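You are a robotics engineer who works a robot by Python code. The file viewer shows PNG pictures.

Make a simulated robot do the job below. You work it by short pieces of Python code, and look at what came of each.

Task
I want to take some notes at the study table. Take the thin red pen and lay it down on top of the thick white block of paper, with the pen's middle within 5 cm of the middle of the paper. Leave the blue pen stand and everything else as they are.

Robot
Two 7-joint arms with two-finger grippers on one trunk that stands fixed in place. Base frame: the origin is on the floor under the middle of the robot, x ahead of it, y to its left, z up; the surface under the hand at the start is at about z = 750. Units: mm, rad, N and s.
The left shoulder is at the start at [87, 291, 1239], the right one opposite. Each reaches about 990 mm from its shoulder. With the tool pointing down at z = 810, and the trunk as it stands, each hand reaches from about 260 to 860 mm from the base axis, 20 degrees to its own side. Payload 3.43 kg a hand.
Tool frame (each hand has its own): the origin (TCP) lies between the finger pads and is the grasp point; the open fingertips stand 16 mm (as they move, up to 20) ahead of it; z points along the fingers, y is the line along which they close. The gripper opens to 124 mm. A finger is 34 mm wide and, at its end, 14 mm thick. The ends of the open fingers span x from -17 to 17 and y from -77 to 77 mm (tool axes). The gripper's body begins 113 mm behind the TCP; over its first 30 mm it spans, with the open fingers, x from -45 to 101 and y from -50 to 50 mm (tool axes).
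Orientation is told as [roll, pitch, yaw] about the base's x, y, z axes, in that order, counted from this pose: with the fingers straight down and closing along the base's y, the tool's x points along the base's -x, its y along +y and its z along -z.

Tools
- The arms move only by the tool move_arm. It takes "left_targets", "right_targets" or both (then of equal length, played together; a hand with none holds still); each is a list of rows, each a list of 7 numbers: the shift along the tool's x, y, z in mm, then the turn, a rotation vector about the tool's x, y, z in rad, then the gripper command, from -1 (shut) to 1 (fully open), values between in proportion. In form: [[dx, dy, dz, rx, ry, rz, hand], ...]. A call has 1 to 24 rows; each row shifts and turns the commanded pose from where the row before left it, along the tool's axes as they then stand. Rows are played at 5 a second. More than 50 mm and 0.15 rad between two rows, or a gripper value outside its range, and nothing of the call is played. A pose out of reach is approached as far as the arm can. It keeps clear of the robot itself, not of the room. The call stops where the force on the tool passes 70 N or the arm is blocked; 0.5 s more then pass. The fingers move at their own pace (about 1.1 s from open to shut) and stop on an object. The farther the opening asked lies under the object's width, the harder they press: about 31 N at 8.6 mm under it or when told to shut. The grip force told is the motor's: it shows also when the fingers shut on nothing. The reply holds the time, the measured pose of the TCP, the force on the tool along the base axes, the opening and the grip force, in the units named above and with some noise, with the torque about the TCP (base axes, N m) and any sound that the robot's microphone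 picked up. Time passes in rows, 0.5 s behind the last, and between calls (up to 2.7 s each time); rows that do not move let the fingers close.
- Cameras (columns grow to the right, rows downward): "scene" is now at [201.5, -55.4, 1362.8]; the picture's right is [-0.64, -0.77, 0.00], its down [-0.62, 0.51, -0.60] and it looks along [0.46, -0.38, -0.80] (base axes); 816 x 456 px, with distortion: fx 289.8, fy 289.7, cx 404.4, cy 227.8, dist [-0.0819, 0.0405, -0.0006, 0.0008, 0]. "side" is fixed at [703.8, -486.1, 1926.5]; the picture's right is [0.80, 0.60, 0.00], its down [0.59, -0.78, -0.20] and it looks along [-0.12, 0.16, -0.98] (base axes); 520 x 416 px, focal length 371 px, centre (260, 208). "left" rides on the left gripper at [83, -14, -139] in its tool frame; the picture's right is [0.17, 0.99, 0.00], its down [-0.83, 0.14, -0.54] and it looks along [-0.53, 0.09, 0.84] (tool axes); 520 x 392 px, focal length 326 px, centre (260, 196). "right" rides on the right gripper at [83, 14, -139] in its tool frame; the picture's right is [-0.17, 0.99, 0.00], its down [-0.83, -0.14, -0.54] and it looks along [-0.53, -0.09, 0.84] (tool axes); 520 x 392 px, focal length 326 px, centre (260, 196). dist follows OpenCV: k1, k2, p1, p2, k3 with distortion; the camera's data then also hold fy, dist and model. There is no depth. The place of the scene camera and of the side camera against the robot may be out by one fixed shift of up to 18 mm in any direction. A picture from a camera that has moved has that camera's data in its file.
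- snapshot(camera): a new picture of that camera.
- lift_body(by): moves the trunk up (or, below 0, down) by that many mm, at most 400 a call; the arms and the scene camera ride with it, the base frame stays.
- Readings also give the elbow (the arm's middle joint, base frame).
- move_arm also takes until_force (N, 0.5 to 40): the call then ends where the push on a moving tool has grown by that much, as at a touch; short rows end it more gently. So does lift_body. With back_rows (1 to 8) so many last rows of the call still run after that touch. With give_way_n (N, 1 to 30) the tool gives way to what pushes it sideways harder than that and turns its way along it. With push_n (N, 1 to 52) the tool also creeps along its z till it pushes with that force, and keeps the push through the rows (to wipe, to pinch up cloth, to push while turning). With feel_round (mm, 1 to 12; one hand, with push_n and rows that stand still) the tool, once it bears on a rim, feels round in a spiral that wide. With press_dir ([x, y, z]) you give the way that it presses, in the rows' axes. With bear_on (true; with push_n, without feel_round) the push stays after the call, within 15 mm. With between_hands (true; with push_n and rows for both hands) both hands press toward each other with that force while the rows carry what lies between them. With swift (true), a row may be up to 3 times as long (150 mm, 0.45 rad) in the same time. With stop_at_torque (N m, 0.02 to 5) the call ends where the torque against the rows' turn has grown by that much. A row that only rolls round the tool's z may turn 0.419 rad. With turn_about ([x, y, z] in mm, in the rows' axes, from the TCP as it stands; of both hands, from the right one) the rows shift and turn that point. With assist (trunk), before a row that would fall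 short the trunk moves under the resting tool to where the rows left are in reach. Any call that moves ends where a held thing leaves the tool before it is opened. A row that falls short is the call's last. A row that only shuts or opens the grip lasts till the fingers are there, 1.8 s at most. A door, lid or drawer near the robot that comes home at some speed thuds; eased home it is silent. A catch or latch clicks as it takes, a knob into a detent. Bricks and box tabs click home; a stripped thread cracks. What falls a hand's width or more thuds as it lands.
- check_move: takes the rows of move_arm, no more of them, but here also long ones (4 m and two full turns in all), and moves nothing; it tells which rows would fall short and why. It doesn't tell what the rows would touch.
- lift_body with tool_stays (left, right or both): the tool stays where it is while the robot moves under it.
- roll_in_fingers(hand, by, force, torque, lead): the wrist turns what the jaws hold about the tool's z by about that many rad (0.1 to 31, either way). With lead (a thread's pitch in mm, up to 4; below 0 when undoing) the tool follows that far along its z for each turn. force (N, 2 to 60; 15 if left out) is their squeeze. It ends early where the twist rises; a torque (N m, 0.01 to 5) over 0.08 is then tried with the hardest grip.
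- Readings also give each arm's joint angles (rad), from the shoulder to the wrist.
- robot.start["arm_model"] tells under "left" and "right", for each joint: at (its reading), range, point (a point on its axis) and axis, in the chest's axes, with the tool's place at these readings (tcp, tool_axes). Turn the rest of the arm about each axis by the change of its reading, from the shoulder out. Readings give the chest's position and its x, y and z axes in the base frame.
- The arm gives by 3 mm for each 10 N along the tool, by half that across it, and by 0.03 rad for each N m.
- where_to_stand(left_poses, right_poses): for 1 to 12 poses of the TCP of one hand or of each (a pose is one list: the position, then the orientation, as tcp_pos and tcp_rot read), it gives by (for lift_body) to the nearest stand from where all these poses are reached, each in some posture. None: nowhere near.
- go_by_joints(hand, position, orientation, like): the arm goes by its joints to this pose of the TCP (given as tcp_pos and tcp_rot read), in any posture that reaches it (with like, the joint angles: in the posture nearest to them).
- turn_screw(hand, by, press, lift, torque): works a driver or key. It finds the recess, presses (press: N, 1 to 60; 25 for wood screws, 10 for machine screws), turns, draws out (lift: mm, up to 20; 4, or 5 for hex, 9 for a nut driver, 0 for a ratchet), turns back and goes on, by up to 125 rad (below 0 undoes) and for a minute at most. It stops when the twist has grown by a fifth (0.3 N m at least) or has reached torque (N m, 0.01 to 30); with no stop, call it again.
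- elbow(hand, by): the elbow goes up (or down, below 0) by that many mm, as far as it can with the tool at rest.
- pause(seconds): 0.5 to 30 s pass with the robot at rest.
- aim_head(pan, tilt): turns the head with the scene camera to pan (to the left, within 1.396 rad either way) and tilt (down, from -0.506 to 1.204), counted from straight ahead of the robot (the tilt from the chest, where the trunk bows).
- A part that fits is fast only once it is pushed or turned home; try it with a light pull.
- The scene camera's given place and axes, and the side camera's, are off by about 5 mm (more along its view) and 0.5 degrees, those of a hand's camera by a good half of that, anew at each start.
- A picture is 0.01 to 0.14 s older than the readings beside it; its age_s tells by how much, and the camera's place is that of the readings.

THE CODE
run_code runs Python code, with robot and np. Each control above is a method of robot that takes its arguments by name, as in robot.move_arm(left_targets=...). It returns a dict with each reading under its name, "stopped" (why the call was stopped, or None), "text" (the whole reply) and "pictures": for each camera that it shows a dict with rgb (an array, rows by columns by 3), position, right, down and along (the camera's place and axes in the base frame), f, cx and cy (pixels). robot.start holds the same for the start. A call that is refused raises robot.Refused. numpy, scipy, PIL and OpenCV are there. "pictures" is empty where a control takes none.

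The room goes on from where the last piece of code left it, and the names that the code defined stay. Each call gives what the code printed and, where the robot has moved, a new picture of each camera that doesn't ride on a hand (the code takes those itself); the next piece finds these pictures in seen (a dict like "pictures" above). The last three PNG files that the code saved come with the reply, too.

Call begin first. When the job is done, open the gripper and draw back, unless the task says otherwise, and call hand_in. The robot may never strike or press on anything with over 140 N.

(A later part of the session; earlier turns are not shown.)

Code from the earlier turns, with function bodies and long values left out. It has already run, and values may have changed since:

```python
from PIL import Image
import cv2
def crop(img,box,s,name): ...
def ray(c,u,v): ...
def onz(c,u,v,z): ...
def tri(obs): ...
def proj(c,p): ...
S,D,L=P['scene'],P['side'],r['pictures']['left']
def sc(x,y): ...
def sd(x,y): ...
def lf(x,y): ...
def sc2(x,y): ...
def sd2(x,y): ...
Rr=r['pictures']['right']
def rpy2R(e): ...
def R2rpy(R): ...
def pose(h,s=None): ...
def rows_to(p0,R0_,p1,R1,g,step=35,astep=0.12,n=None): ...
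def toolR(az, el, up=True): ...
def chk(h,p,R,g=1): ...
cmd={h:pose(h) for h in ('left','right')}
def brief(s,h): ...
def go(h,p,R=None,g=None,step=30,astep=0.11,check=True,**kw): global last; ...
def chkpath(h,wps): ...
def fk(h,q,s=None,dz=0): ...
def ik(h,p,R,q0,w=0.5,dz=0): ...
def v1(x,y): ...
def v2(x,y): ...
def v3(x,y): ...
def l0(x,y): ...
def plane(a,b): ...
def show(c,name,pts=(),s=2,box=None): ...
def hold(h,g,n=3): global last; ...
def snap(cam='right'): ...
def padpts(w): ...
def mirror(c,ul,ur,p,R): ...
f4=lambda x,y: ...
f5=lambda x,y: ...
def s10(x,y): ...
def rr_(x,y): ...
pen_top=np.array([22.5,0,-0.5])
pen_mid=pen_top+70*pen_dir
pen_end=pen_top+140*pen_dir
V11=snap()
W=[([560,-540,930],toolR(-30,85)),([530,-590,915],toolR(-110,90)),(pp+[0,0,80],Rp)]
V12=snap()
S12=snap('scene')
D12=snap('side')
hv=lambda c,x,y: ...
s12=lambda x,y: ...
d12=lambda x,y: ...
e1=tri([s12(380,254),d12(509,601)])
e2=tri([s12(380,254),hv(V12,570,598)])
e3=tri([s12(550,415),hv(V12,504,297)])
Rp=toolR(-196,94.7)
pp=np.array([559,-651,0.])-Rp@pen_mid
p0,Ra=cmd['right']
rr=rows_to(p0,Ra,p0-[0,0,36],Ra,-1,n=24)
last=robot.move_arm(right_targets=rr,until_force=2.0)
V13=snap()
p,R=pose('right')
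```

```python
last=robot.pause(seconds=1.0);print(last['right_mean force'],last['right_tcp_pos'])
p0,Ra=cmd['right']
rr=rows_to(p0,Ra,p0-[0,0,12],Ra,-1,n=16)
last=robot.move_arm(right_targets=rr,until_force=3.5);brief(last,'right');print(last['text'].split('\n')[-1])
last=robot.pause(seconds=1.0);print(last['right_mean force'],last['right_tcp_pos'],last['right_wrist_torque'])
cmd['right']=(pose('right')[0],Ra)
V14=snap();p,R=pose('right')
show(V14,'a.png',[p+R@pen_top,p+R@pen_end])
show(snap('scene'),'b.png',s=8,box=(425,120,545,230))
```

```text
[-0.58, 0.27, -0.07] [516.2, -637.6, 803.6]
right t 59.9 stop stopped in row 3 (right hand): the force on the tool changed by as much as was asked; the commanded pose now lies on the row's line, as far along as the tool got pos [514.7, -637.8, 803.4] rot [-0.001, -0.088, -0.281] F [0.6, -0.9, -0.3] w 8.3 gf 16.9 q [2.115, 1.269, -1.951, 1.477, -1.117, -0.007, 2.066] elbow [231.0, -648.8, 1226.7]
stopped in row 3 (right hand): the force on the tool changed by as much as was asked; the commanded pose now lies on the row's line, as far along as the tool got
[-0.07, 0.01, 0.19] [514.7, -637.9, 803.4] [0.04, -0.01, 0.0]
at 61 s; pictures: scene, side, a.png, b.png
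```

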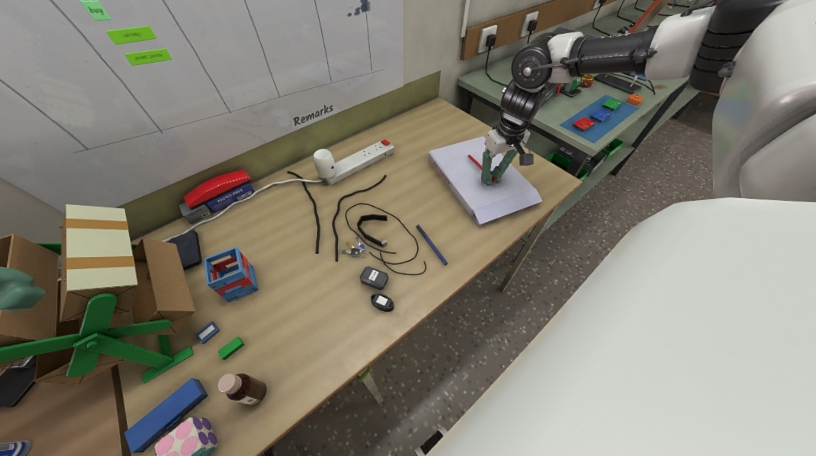

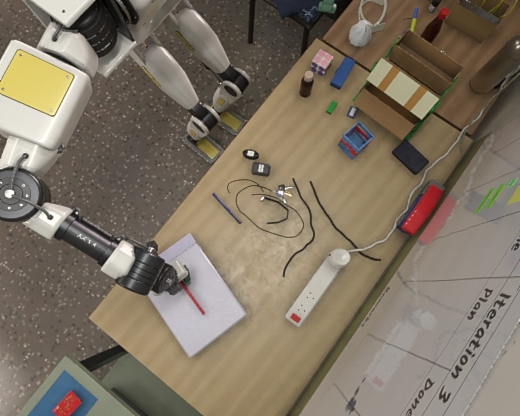

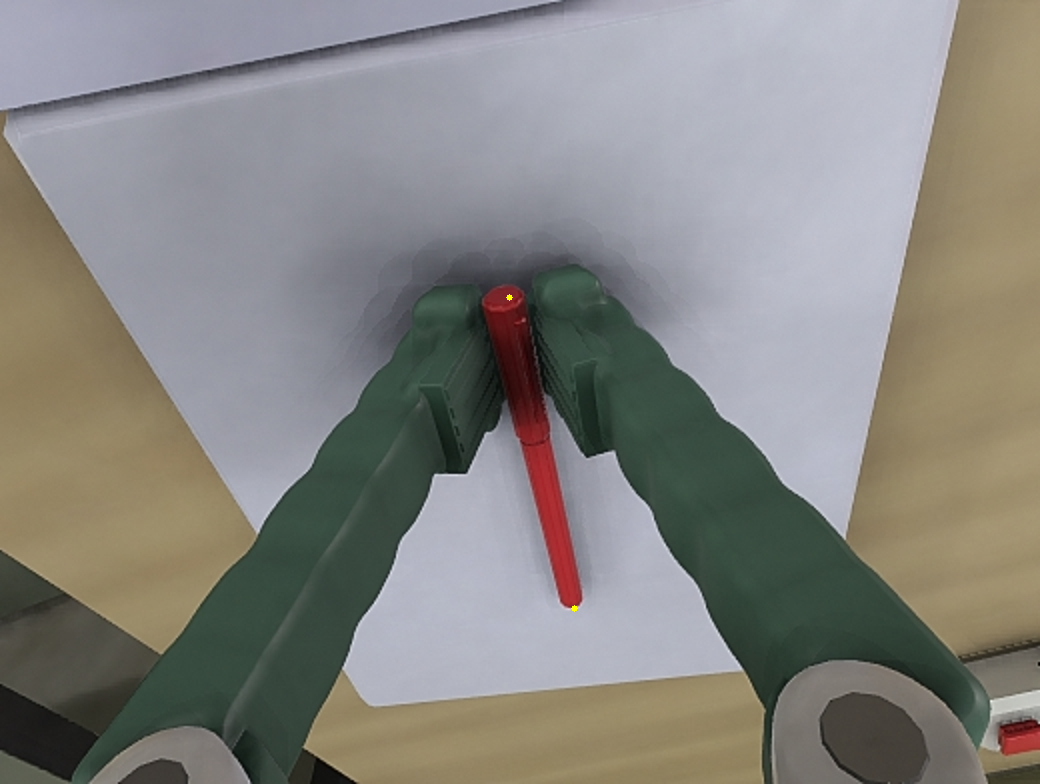

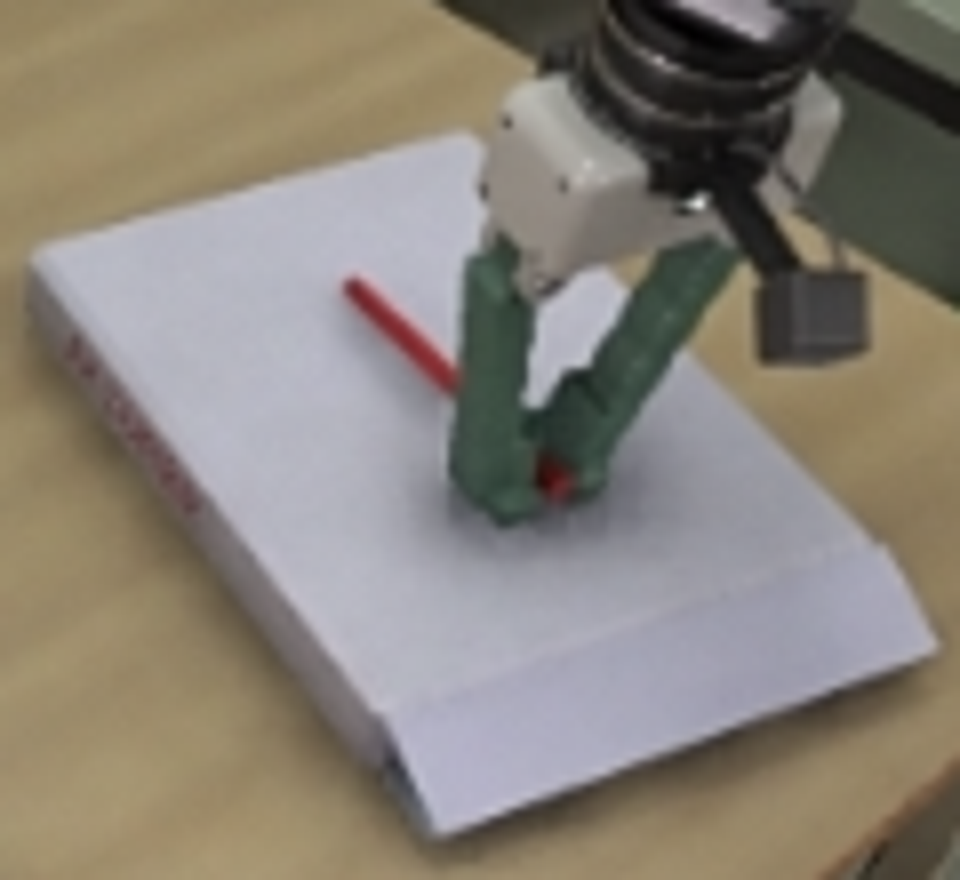

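```python
go('right',cmd['right'][0]+[0,0,1.0])
hold('right',-0.81,3)
V15=snap();show(V15,'a.png',s=3,box=(130,100,400,340))
hold('right',-0.72,3)
last=robot.pause(seconds=1.5);print(last['right_mean force'])
V16=snap();show(V16,'b.png',s=3,box=(130,100,400,340))
show(snap('scene'),'c.png',s=8,box=(425,120,545,230))
```

```text
right t 61.2 stop None pos [514.7, -637.9, 803.4] rot [-0.001, -0.089, -0.281] F [0.3, 0.2, -0.8] w 8.3 gf 16.7 q [2.115, 1.269, -1.951, 1.477, -1.117, -0.007, 2.066] elbow [231.0, -648.8, 1226.7]
right t 62.2 stop None pos [516.1, -637.9, 805.0] rot [0.003, -0.083, -0.28] F [-0.2, -0.1, -0.7] w 12.1 gf 0.1 q [2.115, 1.265, -1.95, 1.471, -1.122, -0.002, 2.065] elbow [233.0, -648.2, 1228.6]
right t 63.2 stop None pos [516.1, -637.8, 805.3] rot [0.001, -0.083, -0.28] F [-0.5, 0.8, 0.9] w 16.6 gf 0.1 q [2.117, 1.265, -1.95, 1.471, -1.124, -0.002, 2.065] elbow [233.0, -648.2, 1228.6]
[-0.14, 0.12, 0.67]
at 65 s; pictures: scene, side, a.png, b.png, c.png
```

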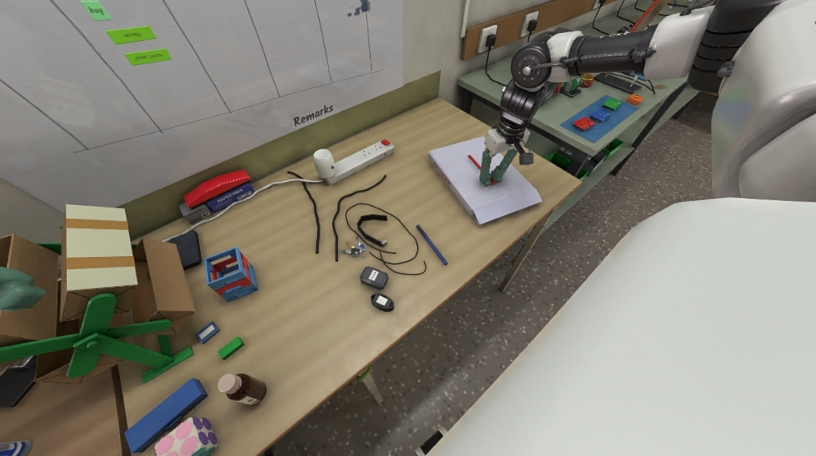

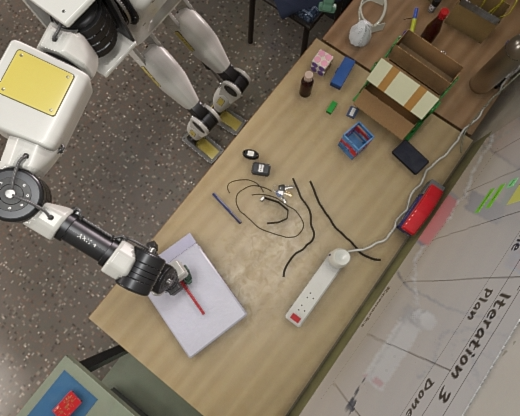

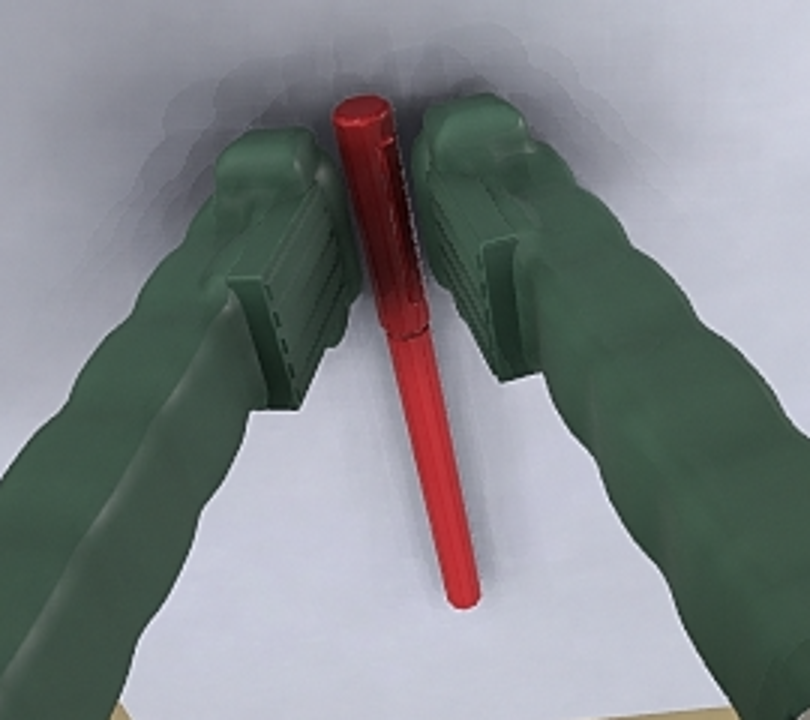

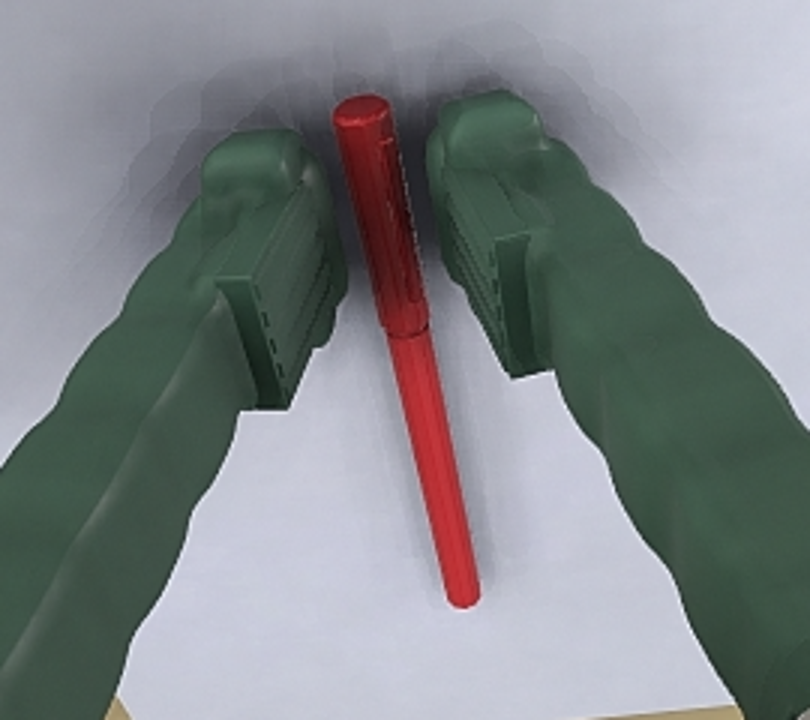

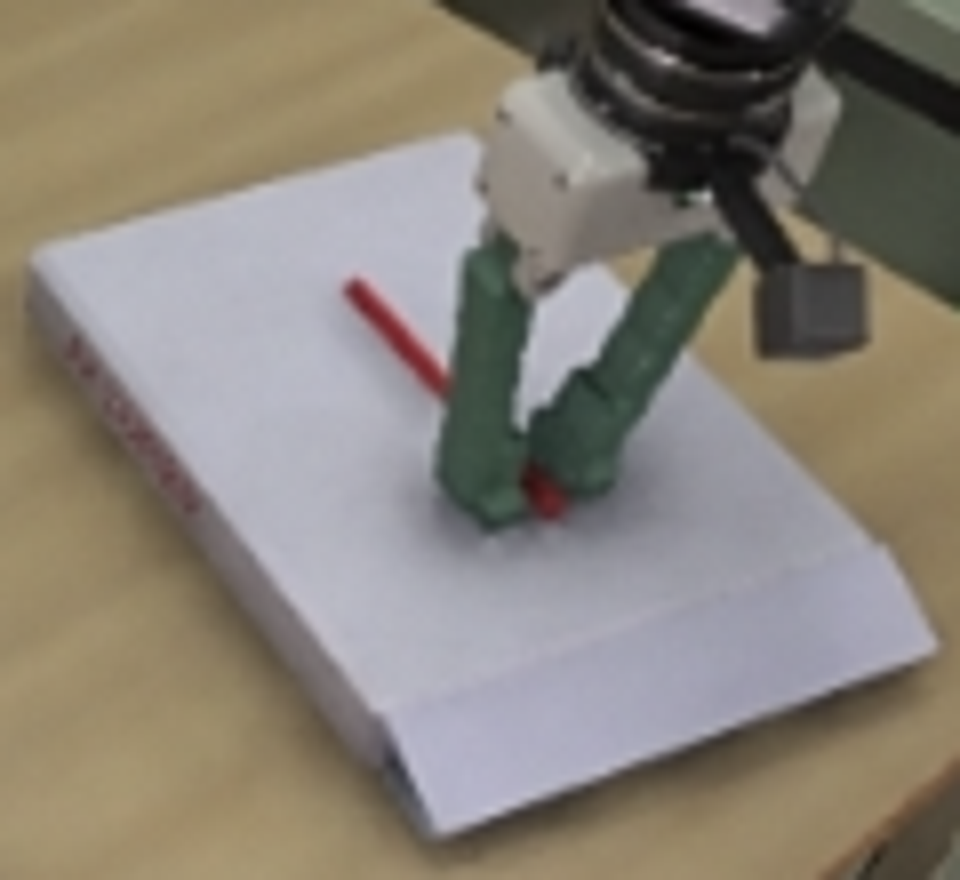

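```python
go('right',cmd['right'][0]+[0,0,25],g=-0.65,step=4)
go('right',cmd['right'][0]+[-20,20,110],g=1.0,step=20)
go('right',[440,-520,1040],toolR(-190,100),step=25)
last=robot.pause(seconds=3)
VF=snap();SF=snap('scene');DF=snap('side')
show(VF,'a.png')
show(SF,'b.png',s=6,box=(410,120,570,240))
show(DF,'c.png',s=6,box=(115,215,265,365))
```

```text
right t 66.5 stop None pos [514.0, -636.6, 830.8] rot [0.003, -0.085, -0.28] F [-0.1, -0.9, 0.9] w 22.3 gf 0.0 q [2.161, 1.285, -1.918, 1.494, -1.196, -0.003, 2.065] elbow [225.6, -649.6, 1234.7]
right t 68.5 stop None pos [492.2, -618.2, 939.4] rot [0.005, -0.082, -0.282] F [-0.9, -0.2, 0.1] w 123.9 gf 0.1 q [2.461, 1.36, -1.946, 1.674, -1.459, 0.026, 2.157] elbow [190.3, -663.7, 1272.0]
NOT MOVED right hand would fall short: row 4, 5, 6, 7 (row 4: joint 1, 5 at its end (1 is at the shoulder); short by 19.0 mm and 0.017 rad; another posture of the arm reaches the last pose; with assist the robot looks for a place from which the rows are in reach)
at 72 s; pictures: scene, side, a.png, b.png, c.png
```

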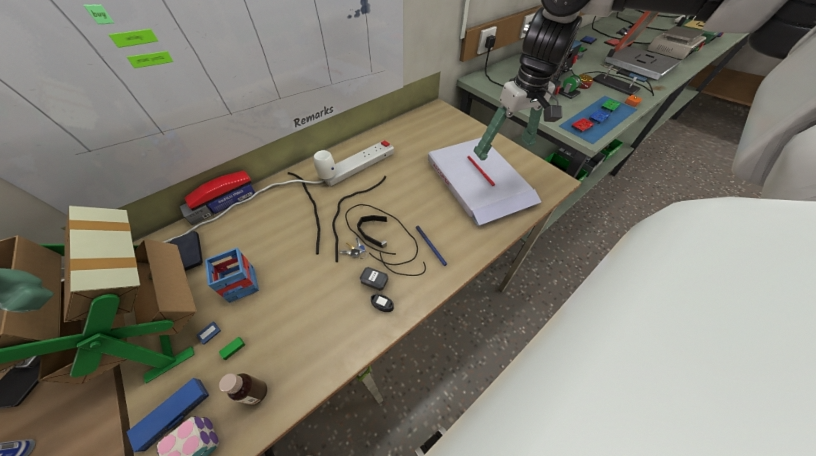

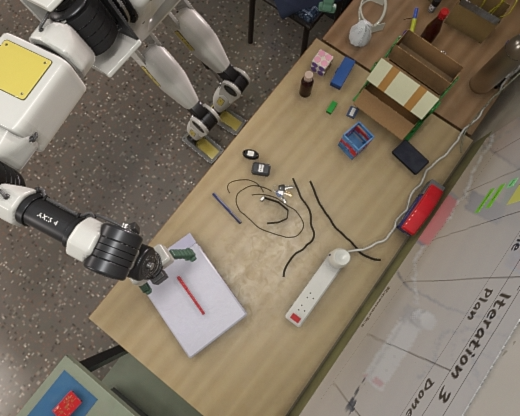

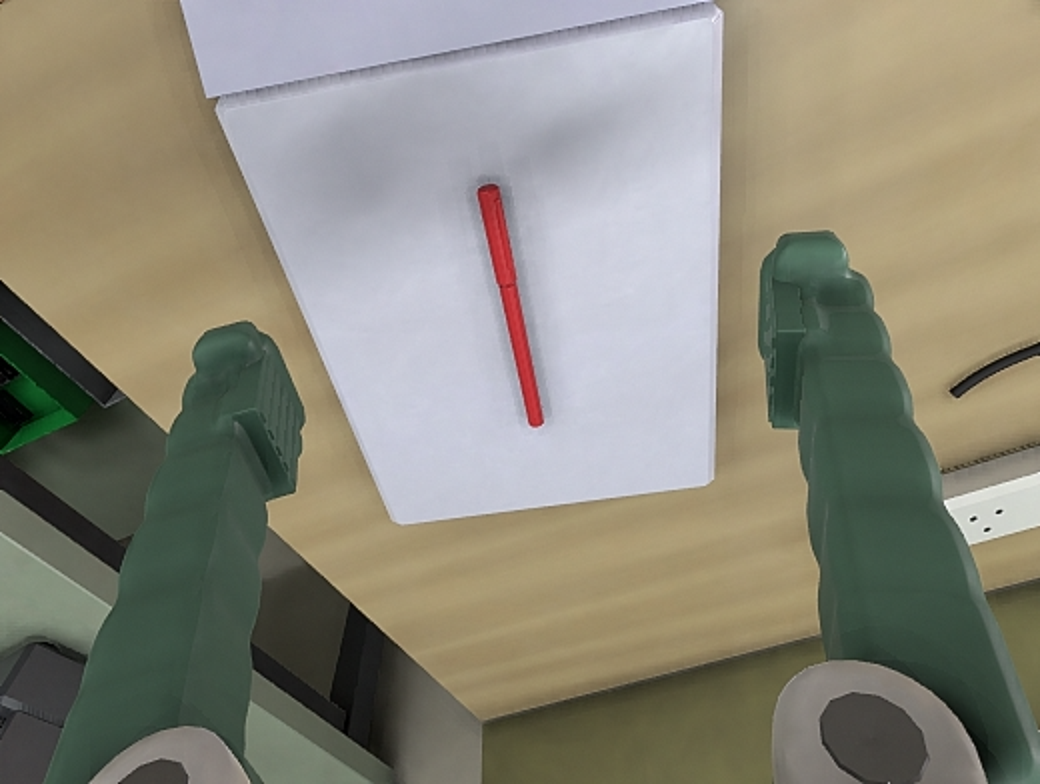

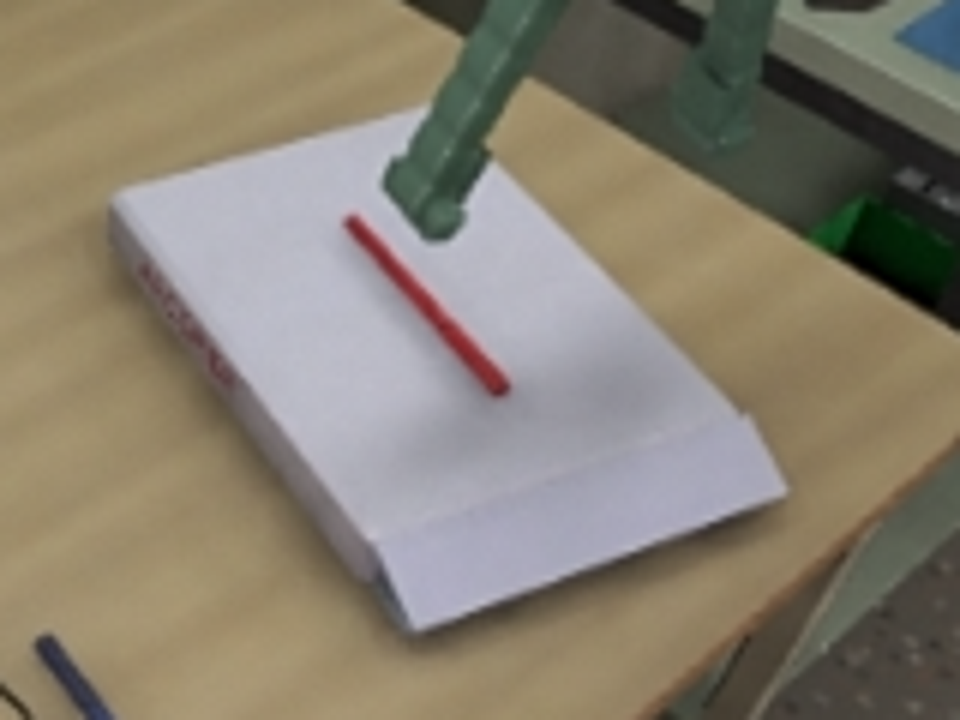

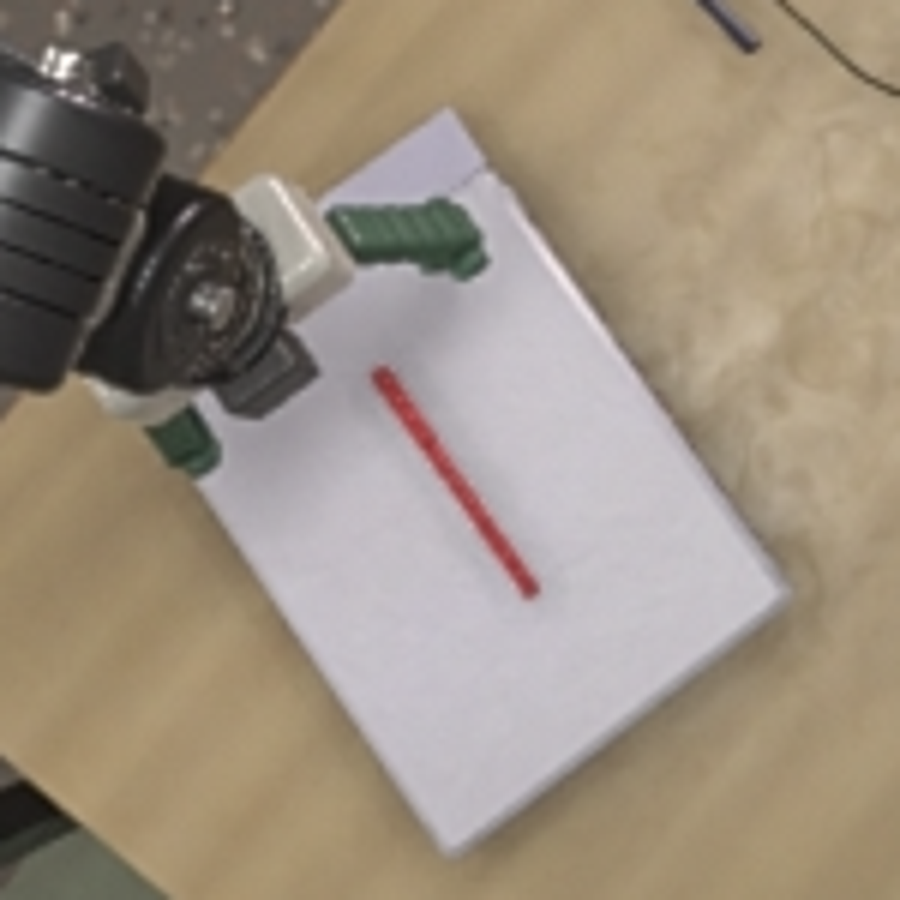

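```python
go('right',[520,-480,1040],toolR(-185,118),step=25)
last=robot.pause(seconds=5)
DG=snap('side')
f=lambda x,y,z:onz(DF,115+x/6-.5,215+y/6-.5,z)
pm=(f(380,370,790)+f(532,596,790))/2
body=np.mean([f(785,595,786),f(452,852,786),f(152,410,786),f(488,168,786)],0)
allm=np.mean([f(785,595,786),f(452,852,786),f(114,348,771),f(448,107,771)],0)
print('pen mid',pm,'offset to block',np.linalg.norm((pm-body)[:2]),'with flap',np.linalg.norm((pm-allm)[:2]))
Image.fromarray(np.hstack([D['rgb'],DG['rgb']])).resize((1820,728),Image.BICUBIC).save('a.png')
show(DG,'b.png',s=6,box=(115,215,265,365))
d=np.abs(cv2.GaussianBlur(D['rgb'],(3,3),0).astype(int)-cv2.GaussianBlur(DG['rgb'],(3,3),0)).max(2)
Image.fromarray(np.clip(d*4,0,255).astype('uint8')).resize((1040,832)).save('c.png')
```

```text
right t 73.4 stop None pos [517.9, -480.1, 1038.3] rot [-0.001, -0.492, -0.092] F [-0.1, -0.2, -0.7] w 123.9 gf 0.0 q [2.606, 1.393, -1.812, 2.265, -1.421, -0.178, 2.517] elbow [176.6, -662.8, 1282.5]
pen mid [ 558.137 -637.613  790.   ] offset to block 11.096366906593133 with flap 9.544213510014625
at 78 s; pictures: scene, side, a.png, b.png, c.png
```

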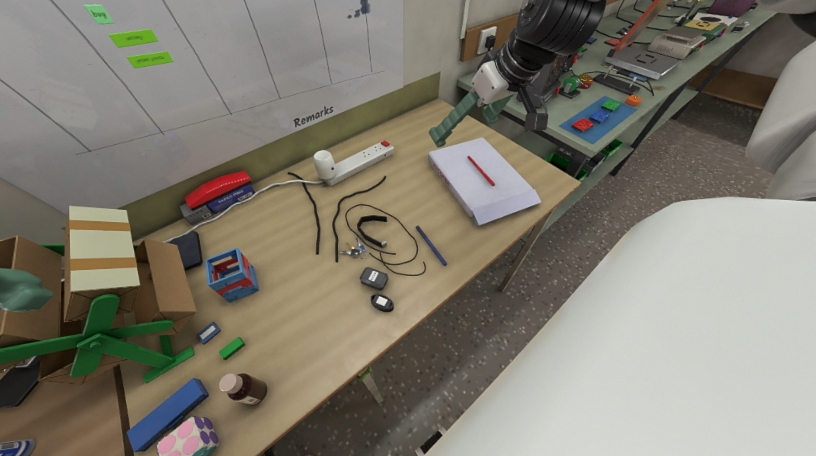

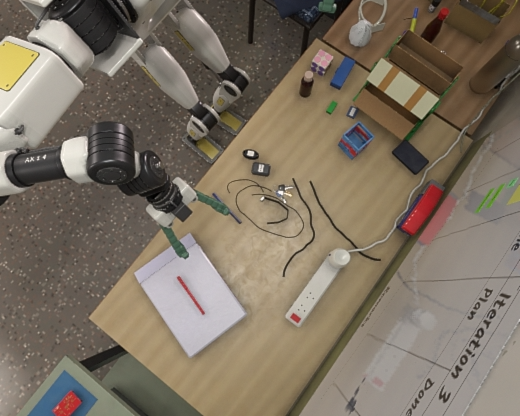

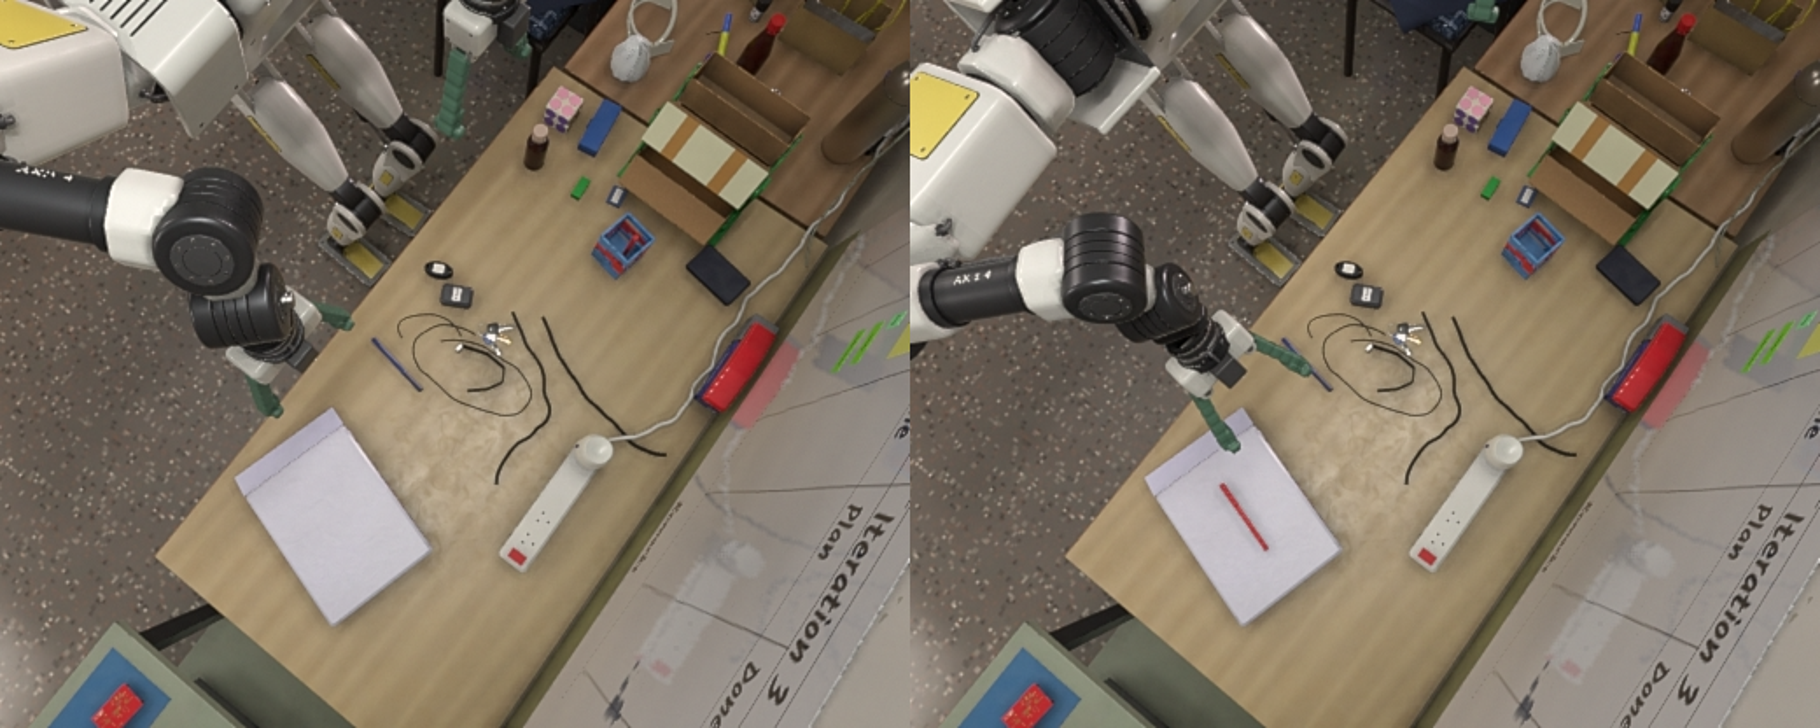

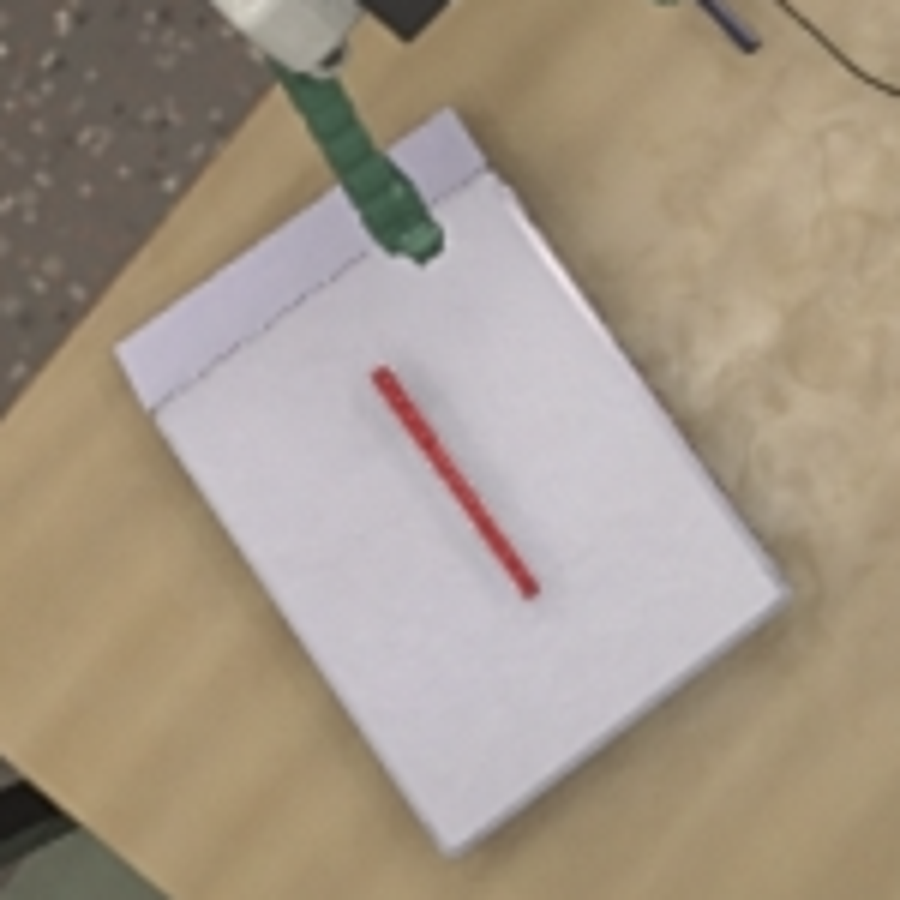

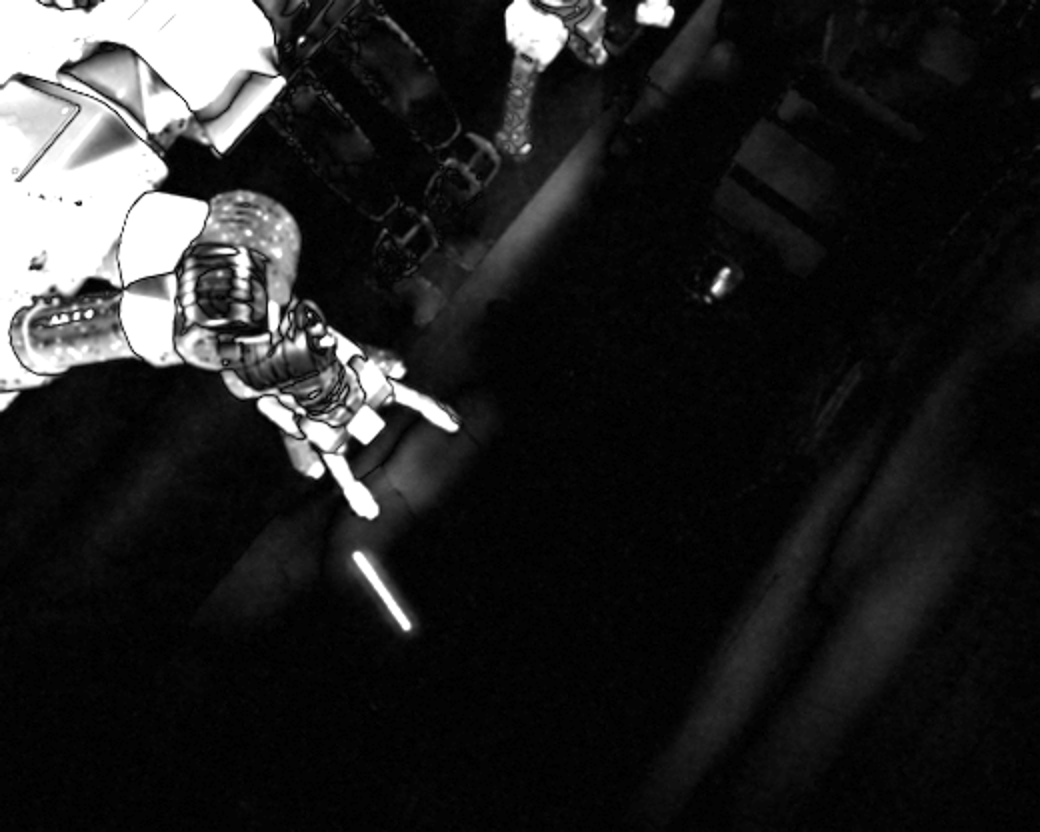

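Request:
hand_in()

```text
Handed in.
```

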